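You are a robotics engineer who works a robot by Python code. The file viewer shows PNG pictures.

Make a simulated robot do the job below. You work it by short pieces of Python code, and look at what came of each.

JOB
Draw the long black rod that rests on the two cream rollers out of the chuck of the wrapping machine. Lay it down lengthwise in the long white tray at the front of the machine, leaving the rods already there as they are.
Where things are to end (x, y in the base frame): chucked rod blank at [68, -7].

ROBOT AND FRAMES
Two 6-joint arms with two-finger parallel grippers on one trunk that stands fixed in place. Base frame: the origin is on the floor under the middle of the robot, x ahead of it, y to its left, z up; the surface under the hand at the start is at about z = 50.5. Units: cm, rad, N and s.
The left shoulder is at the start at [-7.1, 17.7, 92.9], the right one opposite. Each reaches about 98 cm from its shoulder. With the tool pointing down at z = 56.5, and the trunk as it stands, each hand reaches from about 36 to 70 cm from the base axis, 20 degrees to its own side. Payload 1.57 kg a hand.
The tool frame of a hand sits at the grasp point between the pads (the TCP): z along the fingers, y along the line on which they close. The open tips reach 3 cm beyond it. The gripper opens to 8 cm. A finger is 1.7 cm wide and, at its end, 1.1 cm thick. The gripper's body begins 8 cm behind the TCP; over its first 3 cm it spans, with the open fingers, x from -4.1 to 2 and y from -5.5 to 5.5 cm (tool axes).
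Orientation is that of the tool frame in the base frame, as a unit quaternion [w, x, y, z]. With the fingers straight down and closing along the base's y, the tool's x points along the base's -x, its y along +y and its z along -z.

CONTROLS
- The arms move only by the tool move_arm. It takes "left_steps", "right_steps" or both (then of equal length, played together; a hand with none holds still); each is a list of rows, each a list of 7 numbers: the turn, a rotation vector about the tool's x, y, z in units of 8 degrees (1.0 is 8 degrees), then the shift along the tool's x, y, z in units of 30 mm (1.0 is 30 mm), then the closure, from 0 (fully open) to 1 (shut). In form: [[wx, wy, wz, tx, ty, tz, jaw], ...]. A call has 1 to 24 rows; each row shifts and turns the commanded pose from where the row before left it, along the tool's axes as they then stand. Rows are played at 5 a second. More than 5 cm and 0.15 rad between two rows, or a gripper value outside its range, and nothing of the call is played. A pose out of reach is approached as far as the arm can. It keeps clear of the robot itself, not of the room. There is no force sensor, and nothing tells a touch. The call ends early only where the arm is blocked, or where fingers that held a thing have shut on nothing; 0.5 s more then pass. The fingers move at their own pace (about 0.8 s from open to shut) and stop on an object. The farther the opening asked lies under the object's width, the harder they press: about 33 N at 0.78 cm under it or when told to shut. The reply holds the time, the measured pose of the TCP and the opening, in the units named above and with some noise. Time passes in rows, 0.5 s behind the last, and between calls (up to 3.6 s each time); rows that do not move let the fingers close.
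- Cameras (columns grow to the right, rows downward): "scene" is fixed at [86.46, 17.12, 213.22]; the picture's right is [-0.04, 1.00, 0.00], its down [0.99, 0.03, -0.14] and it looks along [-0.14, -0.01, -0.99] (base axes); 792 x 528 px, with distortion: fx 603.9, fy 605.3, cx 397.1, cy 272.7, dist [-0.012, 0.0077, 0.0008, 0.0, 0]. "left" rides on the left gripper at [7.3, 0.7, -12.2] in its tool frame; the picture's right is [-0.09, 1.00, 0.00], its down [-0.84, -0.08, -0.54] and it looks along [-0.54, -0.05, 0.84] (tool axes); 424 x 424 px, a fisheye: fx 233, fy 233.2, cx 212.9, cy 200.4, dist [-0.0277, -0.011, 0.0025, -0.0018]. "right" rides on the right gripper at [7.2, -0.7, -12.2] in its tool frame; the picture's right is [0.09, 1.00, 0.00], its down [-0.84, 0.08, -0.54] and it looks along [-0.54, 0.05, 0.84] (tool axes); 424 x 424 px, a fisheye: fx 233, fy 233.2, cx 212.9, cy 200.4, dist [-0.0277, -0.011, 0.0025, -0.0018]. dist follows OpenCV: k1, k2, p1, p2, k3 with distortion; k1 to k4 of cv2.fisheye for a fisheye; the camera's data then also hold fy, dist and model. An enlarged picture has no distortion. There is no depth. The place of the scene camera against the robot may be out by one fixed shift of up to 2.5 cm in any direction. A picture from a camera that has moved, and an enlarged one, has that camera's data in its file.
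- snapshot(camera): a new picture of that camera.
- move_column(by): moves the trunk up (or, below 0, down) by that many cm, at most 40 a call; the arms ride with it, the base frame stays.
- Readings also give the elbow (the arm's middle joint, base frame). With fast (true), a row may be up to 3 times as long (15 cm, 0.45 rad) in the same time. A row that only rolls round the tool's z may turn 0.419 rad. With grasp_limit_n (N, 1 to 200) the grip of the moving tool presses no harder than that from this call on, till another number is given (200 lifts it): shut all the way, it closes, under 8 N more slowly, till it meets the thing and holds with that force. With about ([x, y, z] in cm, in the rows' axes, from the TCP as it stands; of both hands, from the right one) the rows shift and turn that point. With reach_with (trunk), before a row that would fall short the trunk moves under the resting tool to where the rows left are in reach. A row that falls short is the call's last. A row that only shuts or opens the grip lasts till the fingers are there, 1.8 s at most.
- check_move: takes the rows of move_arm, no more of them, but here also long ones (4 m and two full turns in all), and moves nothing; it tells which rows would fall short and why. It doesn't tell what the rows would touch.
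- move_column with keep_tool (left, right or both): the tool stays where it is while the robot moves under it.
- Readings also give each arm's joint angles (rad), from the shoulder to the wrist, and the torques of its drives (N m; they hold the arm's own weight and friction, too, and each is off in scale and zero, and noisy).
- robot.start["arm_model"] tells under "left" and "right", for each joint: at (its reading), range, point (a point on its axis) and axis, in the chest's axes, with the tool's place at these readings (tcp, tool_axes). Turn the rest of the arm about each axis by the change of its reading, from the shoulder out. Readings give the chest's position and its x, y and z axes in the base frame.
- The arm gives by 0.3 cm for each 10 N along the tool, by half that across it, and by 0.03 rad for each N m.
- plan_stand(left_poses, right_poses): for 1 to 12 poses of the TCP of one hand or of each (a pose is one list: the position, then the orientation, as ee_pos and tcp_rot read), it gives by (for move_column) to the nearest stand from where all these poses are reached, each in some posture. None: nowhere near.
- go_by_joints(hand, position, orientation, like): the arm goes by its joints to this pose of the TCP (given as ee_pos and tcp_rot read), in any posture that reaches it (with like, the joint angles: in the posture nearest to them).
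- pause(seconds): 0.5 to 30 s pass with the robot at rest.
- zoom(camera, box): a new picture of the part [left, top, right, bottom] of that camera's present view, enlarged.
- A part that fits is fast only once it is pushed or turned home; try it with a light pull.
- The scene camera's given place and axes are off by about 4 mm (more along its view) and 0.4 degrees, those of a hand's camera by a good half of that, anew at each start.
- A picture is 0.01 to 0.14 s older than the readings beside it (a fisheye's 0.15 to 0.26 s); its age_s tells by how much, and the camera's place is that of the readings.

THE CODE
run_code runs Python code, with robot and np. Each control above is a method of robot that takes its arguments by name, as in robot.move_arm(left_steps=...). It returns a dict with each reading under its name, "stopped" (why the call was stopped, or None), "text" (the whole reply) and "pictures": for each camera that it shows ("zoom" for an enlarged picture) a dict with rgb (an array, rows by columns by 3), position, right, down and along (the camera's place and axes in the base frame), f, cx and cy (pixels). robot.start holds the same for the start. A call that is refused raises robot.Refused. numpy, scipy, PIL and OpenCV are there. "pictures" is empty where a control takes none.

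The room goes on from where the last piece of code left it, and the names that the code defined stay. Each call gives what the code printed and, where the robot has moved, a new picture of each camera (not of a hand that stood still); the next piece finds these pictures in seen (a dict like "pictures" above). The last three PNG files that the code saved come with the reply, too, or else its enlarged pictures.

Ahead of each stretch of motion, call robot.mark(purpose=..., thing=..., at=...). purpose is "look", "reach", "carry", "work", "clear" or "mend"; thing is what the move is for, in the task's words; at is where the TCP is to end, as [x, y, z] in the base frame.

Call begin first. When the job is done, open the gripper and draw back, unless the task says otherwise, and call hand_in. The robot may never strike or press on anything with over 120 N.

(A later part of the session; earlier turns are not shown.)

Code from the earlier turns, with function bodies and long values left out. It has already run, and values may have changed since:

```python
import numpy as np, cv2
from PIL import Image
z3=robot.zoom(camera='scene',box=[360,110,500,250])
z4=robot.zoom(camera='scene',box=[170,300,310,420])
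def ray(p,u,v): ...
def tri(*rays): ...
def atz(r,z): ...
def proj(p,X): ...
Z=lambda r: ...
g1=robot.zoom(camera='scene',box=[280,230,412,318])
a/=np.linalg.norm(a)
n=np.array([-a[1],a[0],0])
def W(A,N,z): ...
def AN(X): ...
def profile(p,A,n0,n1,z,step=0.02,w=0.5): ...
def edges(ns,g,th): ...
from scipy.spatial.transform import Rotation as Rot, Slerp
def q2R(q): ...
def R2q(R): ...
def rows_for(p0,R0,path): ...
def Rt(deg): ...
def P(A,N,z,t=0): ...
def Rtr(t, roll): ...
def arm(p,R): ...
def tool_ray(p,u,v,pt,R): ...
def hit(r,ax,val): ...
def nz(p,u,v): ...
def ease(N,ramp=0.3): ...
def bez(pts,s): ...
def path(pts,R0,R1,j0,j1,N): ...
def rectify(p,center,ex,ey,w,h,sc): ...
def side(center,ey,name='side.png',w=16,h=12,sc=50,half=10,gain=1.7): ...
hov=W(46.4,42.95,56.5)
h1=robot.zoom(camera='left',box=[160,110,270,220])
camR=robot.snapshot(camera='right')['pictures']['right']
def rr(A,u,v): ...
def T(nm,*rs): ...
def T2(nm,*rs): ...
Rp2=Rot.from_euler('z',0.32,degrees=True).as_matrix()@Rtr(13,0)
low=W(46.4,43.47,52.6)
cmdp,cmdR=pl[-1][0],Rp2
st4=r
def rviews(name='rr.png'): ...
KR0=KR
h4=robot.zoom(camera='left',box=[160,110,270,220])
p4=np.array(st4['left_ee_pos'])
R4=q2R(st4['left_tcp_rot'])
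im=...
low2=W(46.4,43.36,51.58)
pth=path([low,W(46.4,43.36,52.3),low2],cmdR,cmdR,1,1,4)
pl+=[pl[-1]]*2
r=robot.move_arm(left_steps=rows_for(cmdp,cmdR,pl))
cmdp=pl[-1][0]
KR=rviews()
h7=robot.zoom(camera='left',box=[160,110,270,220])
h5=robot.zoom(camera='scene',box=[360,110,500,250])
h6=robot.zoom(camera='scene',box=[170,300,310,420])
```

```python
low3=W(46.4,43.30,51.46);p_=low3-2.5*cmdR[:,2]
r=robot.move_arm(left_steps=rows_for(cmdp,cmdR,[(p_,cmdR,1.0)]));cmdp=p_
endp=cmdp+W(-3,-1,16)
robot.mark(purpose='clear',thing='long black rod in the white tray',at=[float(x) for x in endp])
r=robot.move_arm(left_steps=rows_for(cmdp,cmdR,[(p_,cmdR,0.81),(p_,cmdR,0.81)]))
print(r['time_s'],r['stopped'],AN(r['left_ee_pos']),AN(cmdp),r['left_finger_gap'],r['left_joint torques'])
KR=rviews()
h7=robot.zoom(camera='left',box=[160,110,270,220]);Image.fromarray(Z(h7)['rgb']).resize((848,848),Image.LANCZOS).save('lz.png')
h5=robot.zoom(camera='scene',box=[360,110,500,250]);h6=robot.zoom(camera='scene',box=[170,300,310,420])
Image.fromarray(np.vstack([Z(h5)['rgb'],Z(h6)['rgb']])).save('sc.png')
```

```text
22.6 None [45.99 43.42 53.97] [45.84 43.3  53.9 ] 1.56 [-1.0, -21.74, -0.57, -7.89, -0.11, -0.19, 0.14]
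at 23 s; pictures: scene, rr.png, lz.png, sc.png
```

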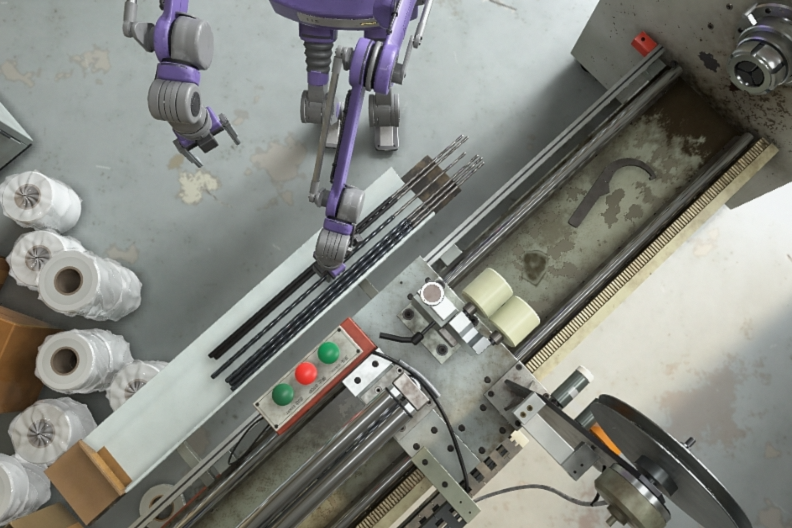

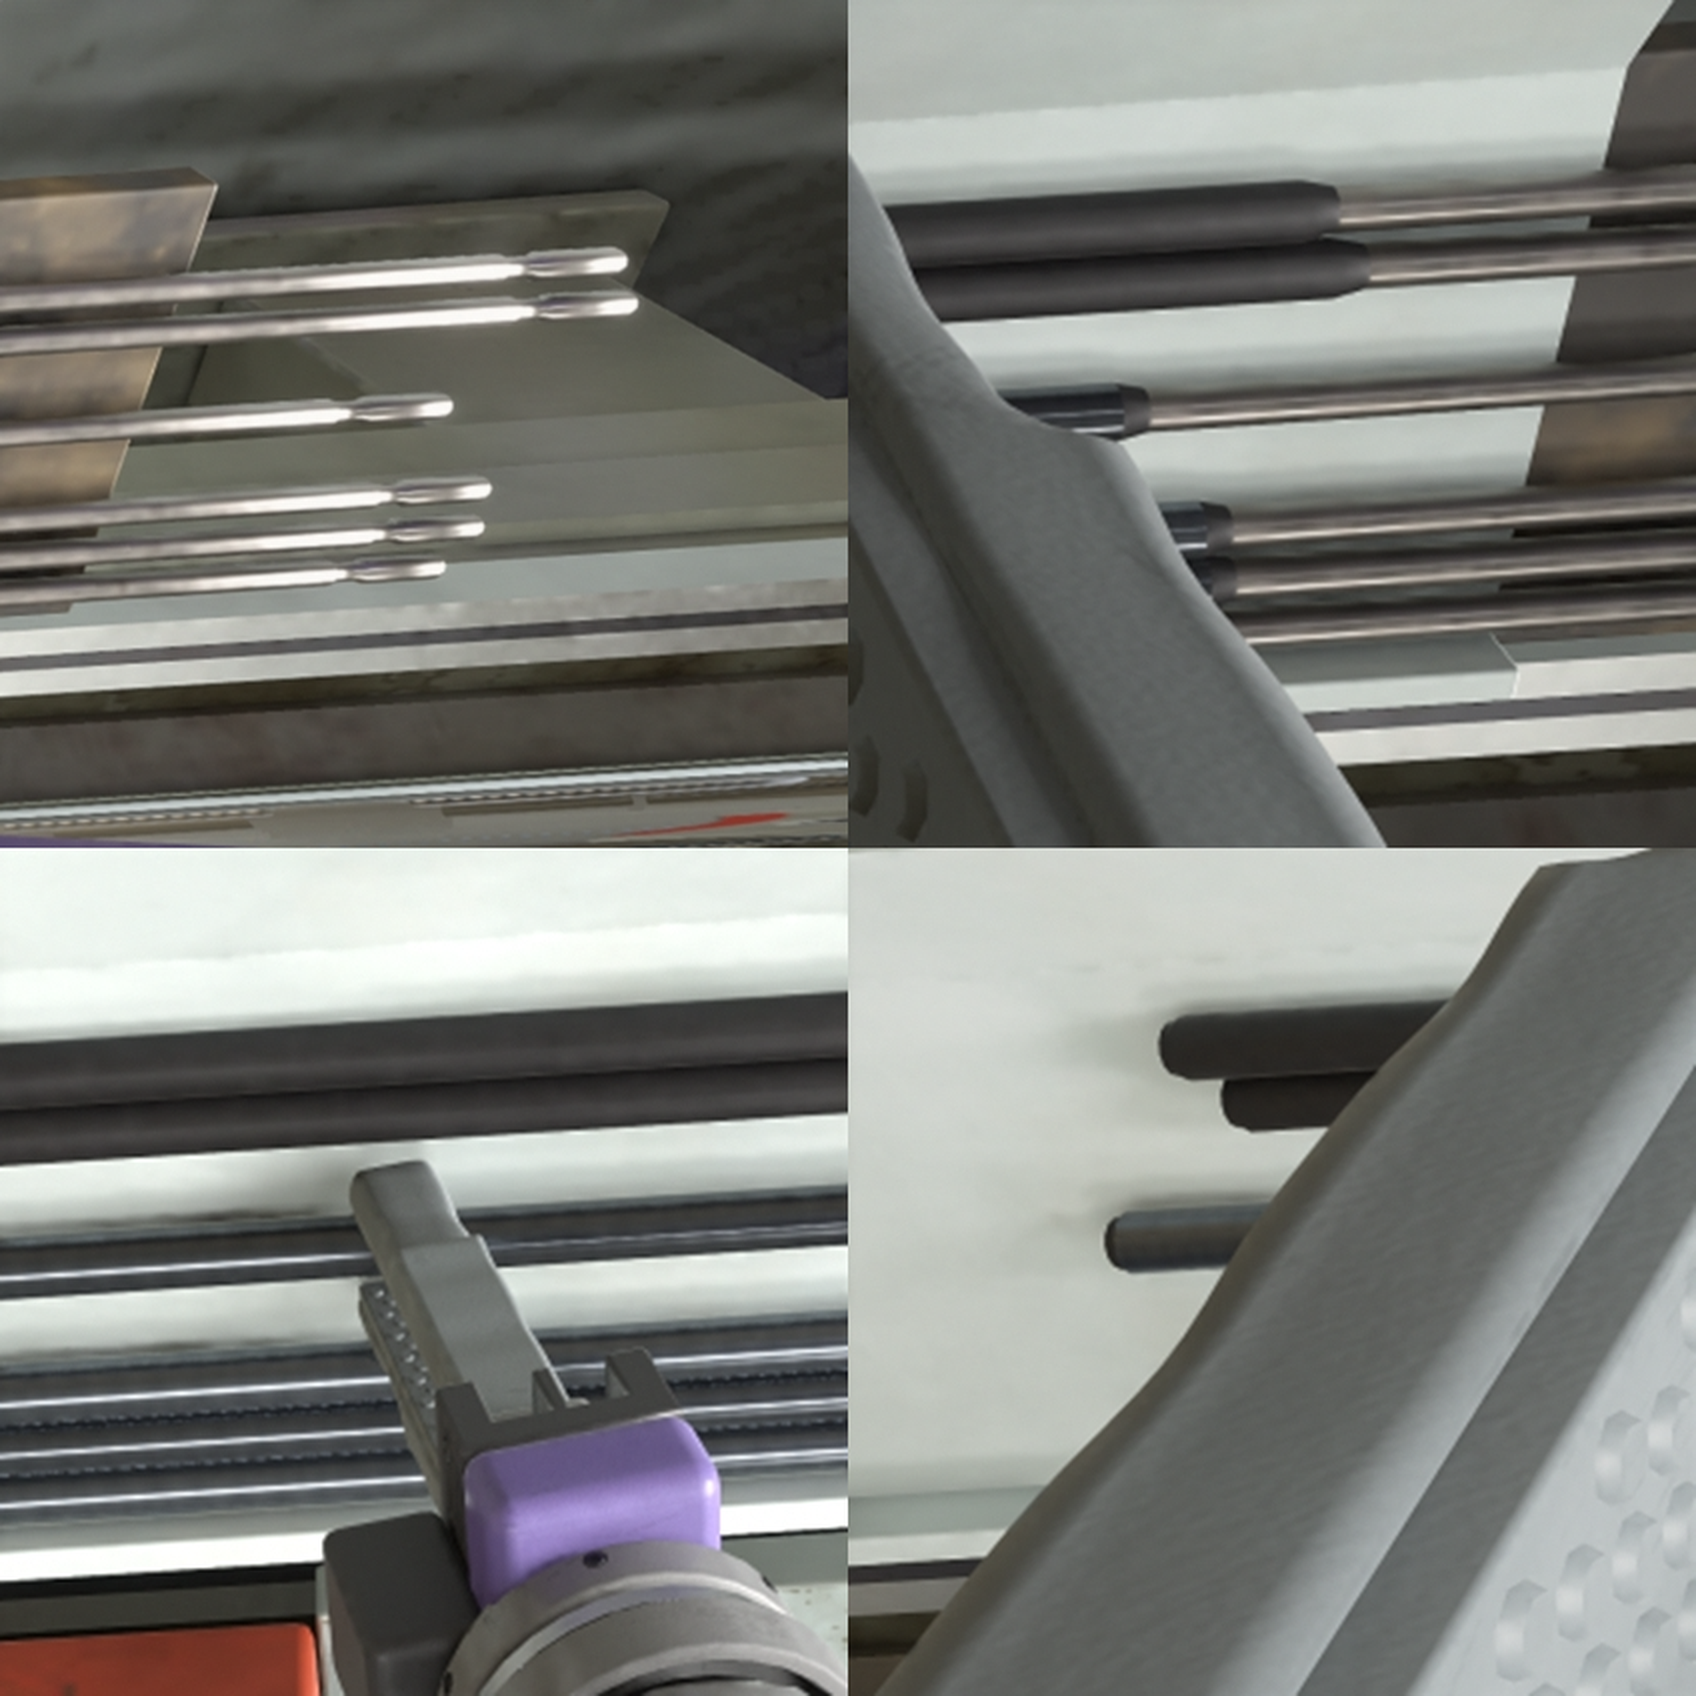

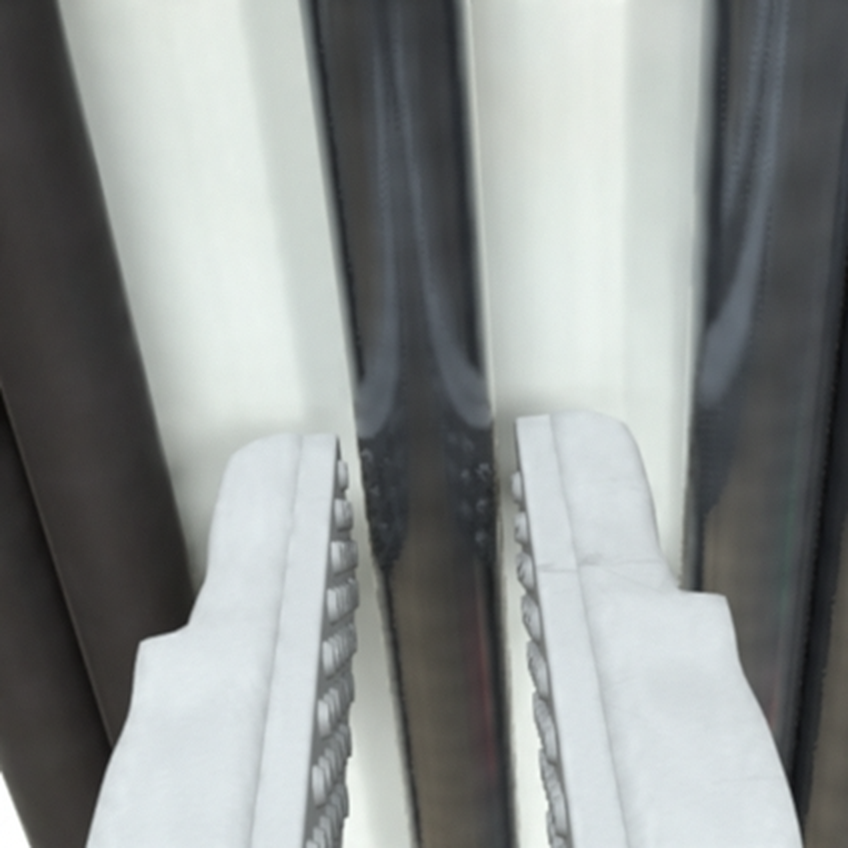

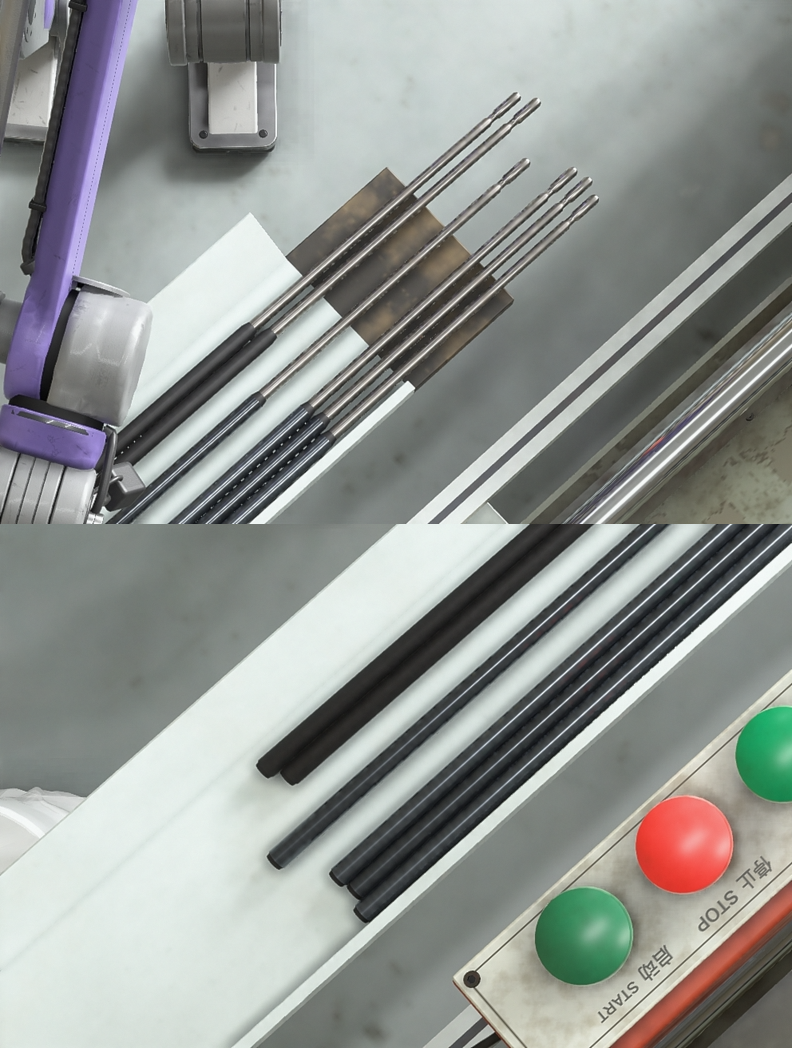

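```python
KRa=KR;h7a=h7
r=robot.pause(seconds=0.5);print(r['time_s'],r['left_finger_gap'])
KR=rviews('tmp.jpg')
h7=robot.zoom(camera='left',box=[160,110,270,220])
for hh in (h7a,h7):
    ns,g=profile(Z(hh),44.5,39.8,47.5,51.2,w=0.2);print(edges(ns,g,110))
h6=robot.zoom(camera='scene',box=[170,300,310,420])
for zz in (z4,h6):
    ns,g=profile(Z(zz),76,36,52,50.5);print(edges(ns,g,100))
def strip(p,A0,A1,z=50.0):
    return rectify(p,W((A0+A1)/2,44.5,z),-a,n,A1-A0,12,70)
im=np.hstack([strip(KR0[20],8,20),strip(KR[20],8,20)])
Image.fromarray(im).save('cmp.png')
im=np.hstack([strip(KR0[-2],-11,2),strip(KR[-2],-11,2)])
Image.fromarray(im).save('cmp2.png')
```

```text
23.1 1.56
[41.0, 42.92, 44.12, 46.1]
[41.0, 42.9, 44.1, 46.08]
[38.62, 41.64, 45.8, 46.38, 46.44, 49.38, 49.44, 50.22, 51.24]
[38.26, 40.94, 42.92, 43.48, 43.58, 44.2, 46.22, 46.74, 46.88, 48.1, 48.18, 49.4, 49.54, 50.2]
at 23 s; pictures: scene, cmp.png, cmp2.png
```

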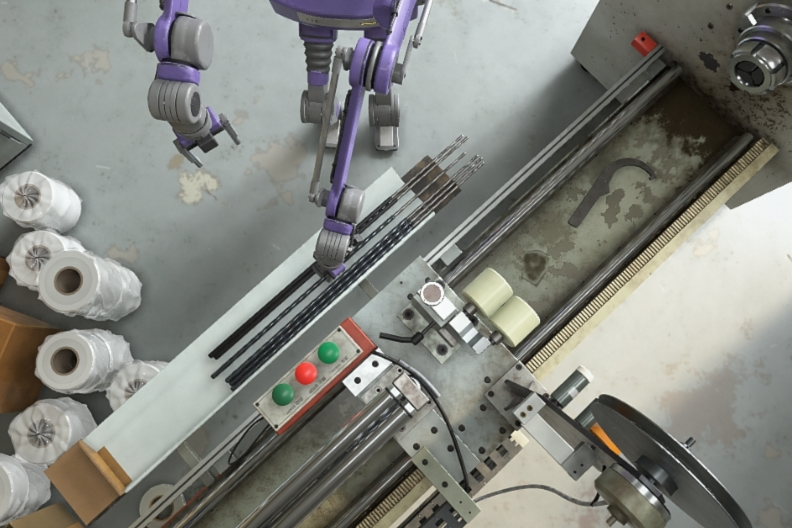

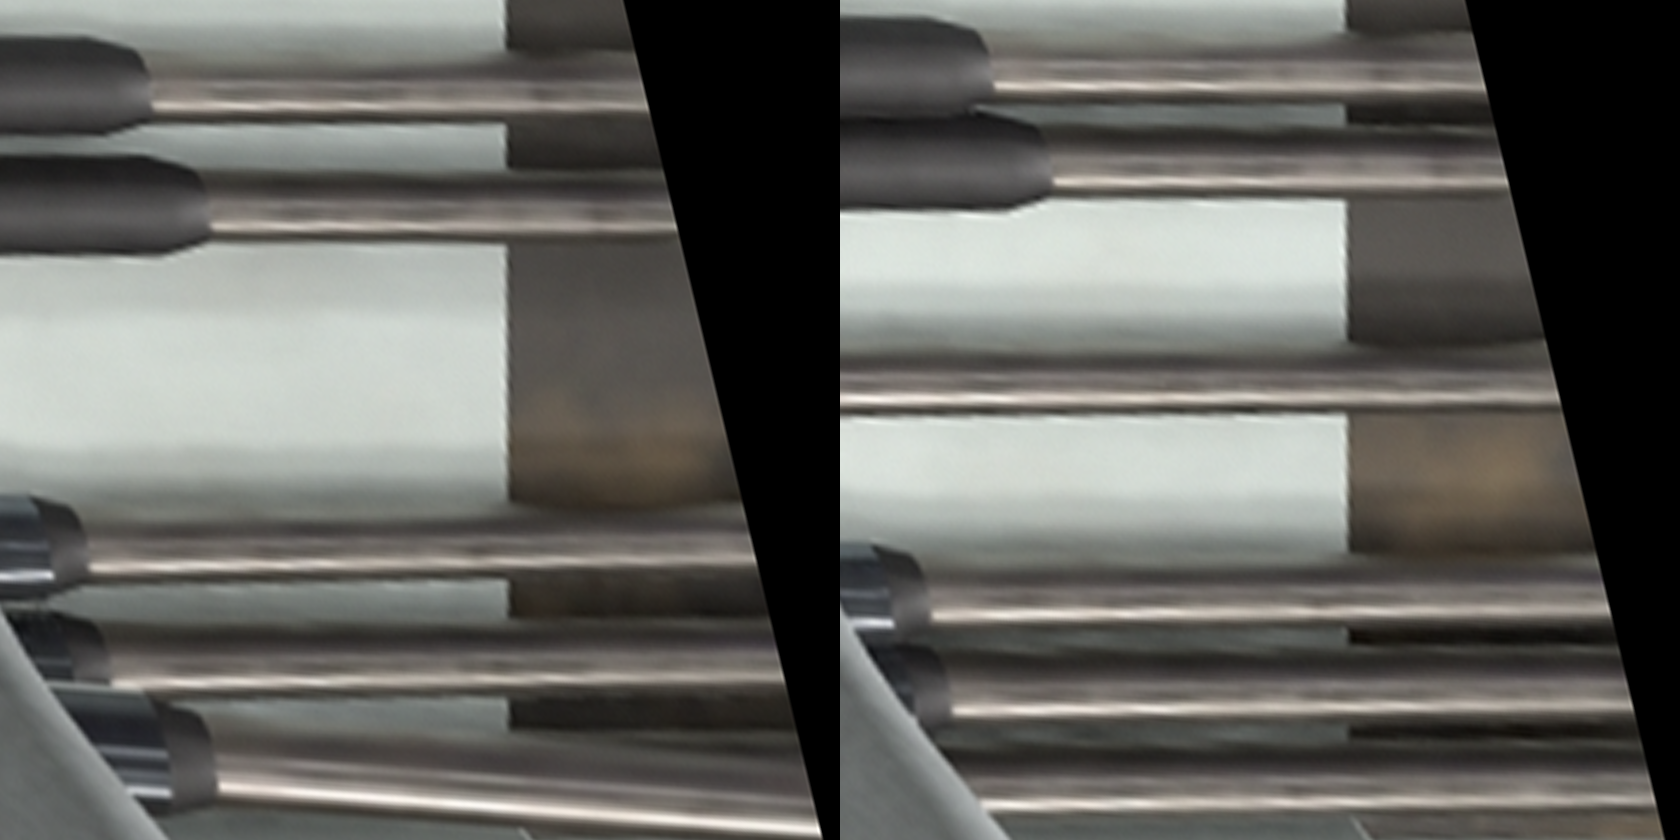

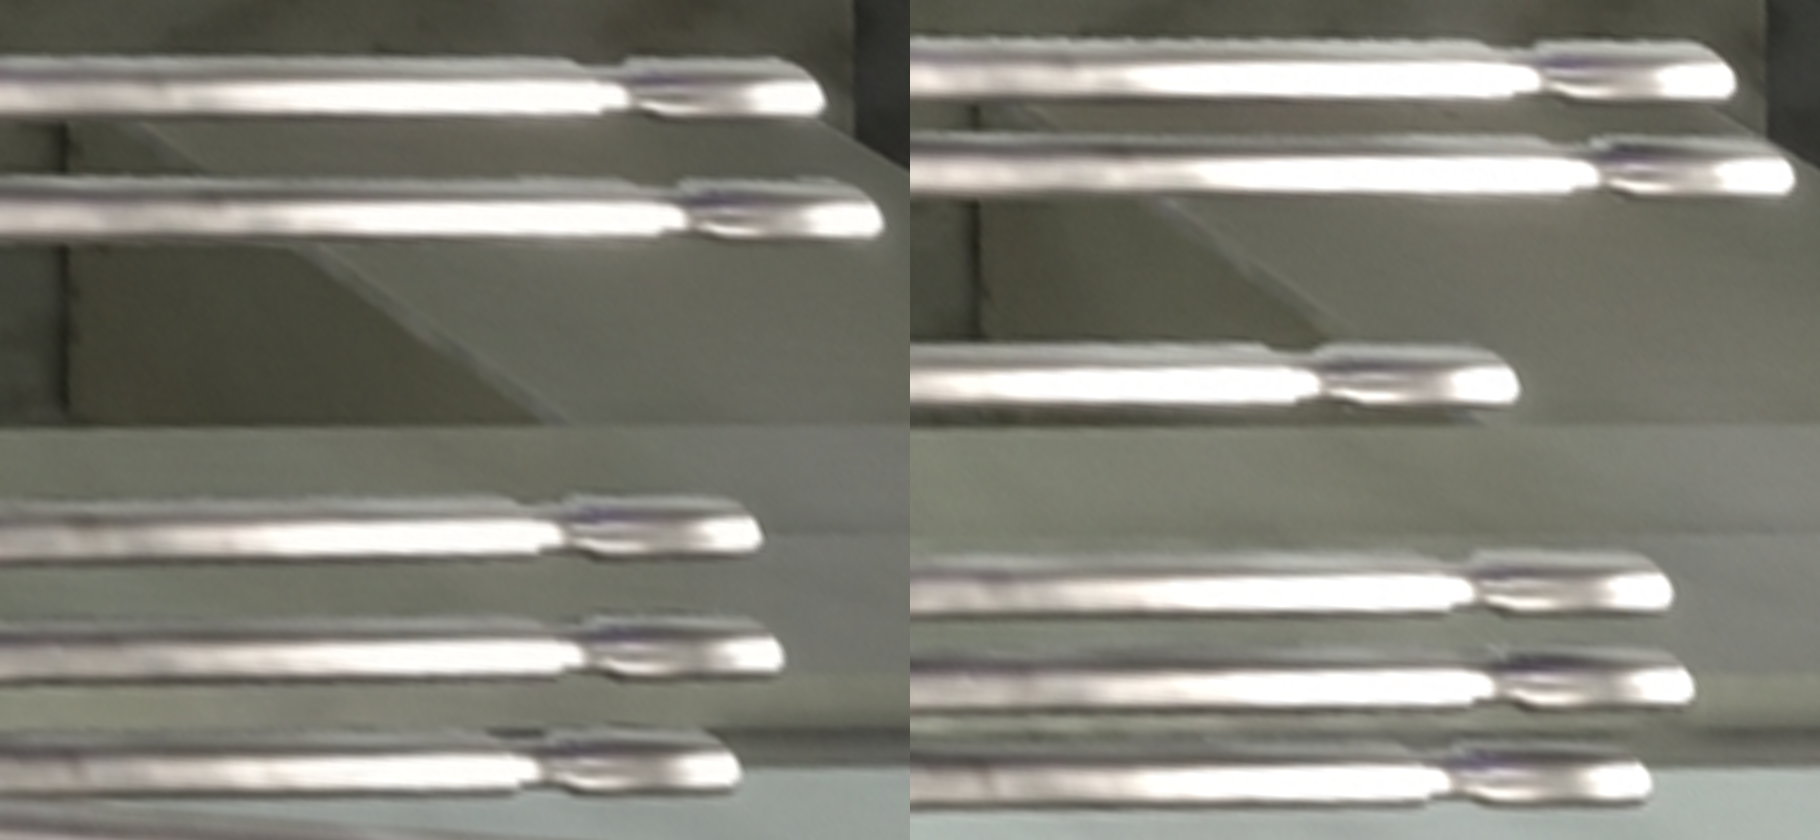

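```python
pl=path([cmdp,cmdp+W(0,0,9),endp],cmdR,cmdR,0.81,0.81,10)
pl=[(p,R,float(0.81*np.clip(1-(p[2]-cmdp[2]-5)/9,0,1))) for p,R,j in pl];pl.append(pl[-1])
print([(round(p[2]-cmdp[2],1),round(j,2)) for p,R,j in pl])
r=robot.move_arm(left_steps=rows_for(cmdp,cmdR,pl));cmdp=pl[-1][0]
print(r['time_s'],r['stopped'],r['left_ee_pos'],r['left_finger_gap'])
e1=robot.zoom(camera='scene',box=[360,110,500,250]);e2=robot.zoom(camera='scene',box=[170,300,310,420]);e3=robot.zoom(camera='scene',box=[150,110,520,440])
ns,g=profile(Z(e2),76,36,52,50.5);print(edges(ns,g,100))
b=atz(ray(Z(e2),273,338),51.2);s_=atz(ray(Z(e1),263,397),51.2);print('black part middle (scene camera)',(b+s_)/2)
```

```text
[(np.float64(0.5), 0.81), (np.float64(2.0), 0.81), (np.float64(4.0), 0.81), (np.float64(6.1), 0.71), (np.float64(8.2), 0.52), (np.float64(10.2), 0.34), (np.float64(12.2), 0.16), (np.float64(14.1), 0.0), (np.float64(15.5), 0.0), (np.float64(16.0), 0.0), (np.float64(16.0), 0.0)]
25.5 None [60.1, -0.98, 70.03] 8.03
[38.24, 40.96, 42.9, 43.52, 43.56, 44.22, 46.2, 46.76, 46.86, 48.12, 48.16, 49.42, 49.5, 50.2]
black part middle (scene camera) [69.94 -8.36 51.2 ]
at 26 s; pictures: scene, left, 158_zoom.png, 159_zoom.png, 160_zoom.png
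```

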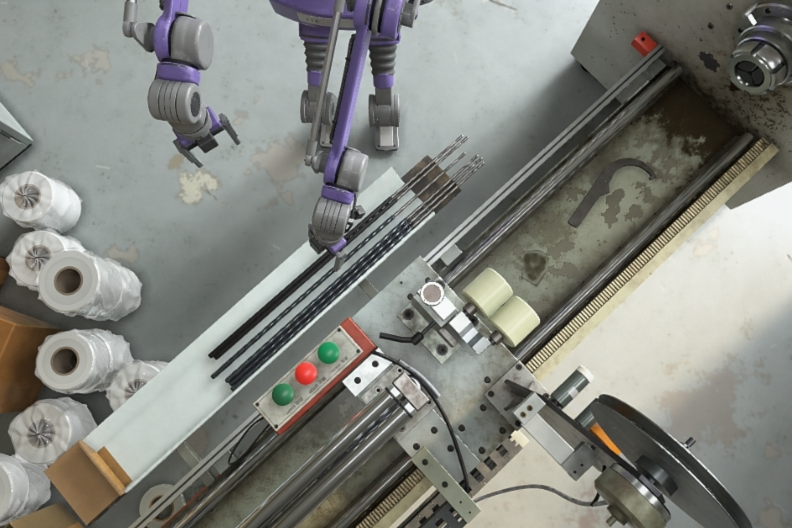

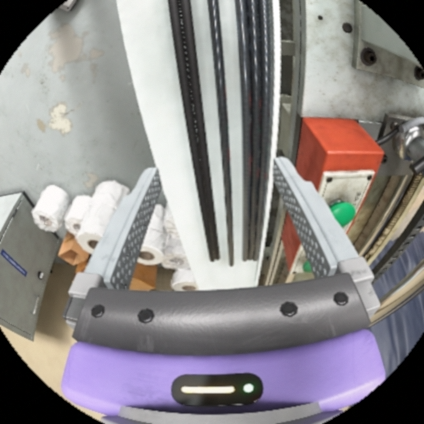

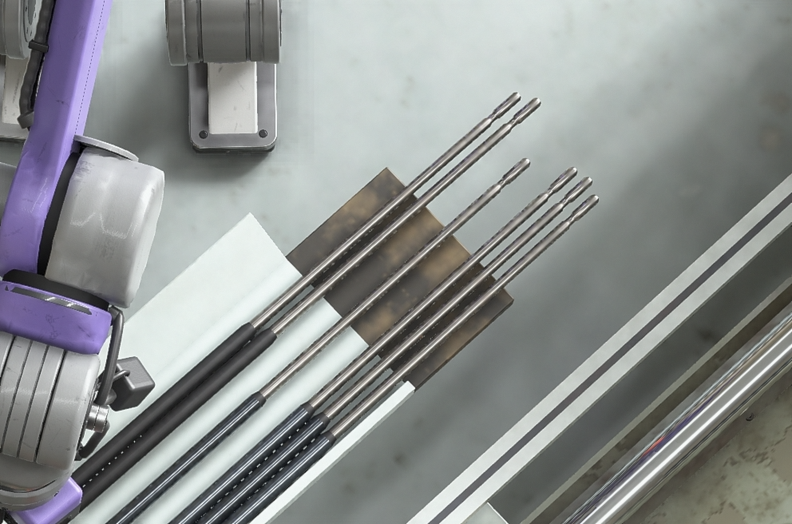

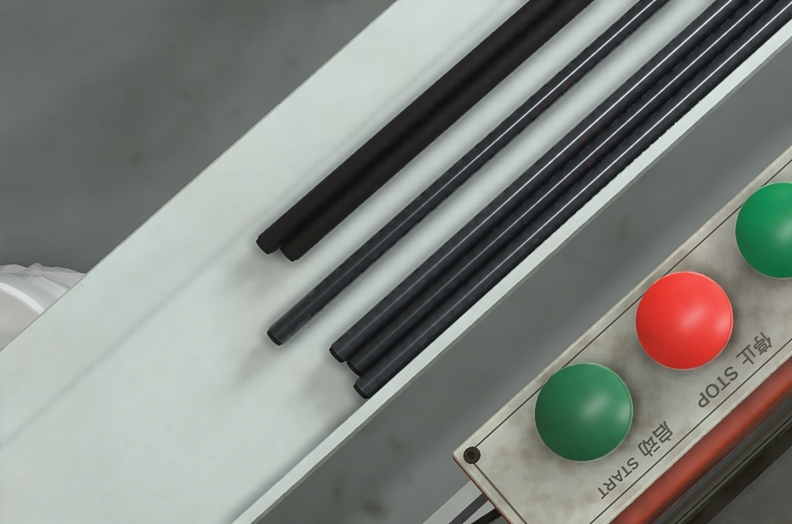

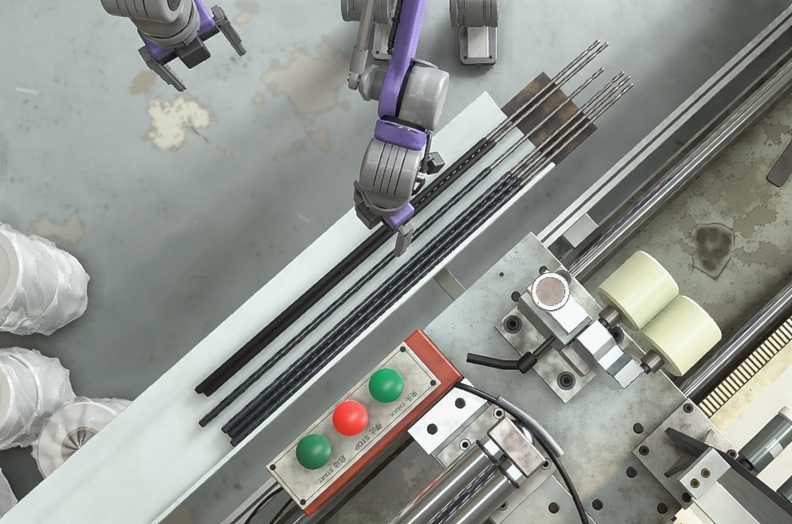

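Request:
hand_in()

```text
Handed in.
```

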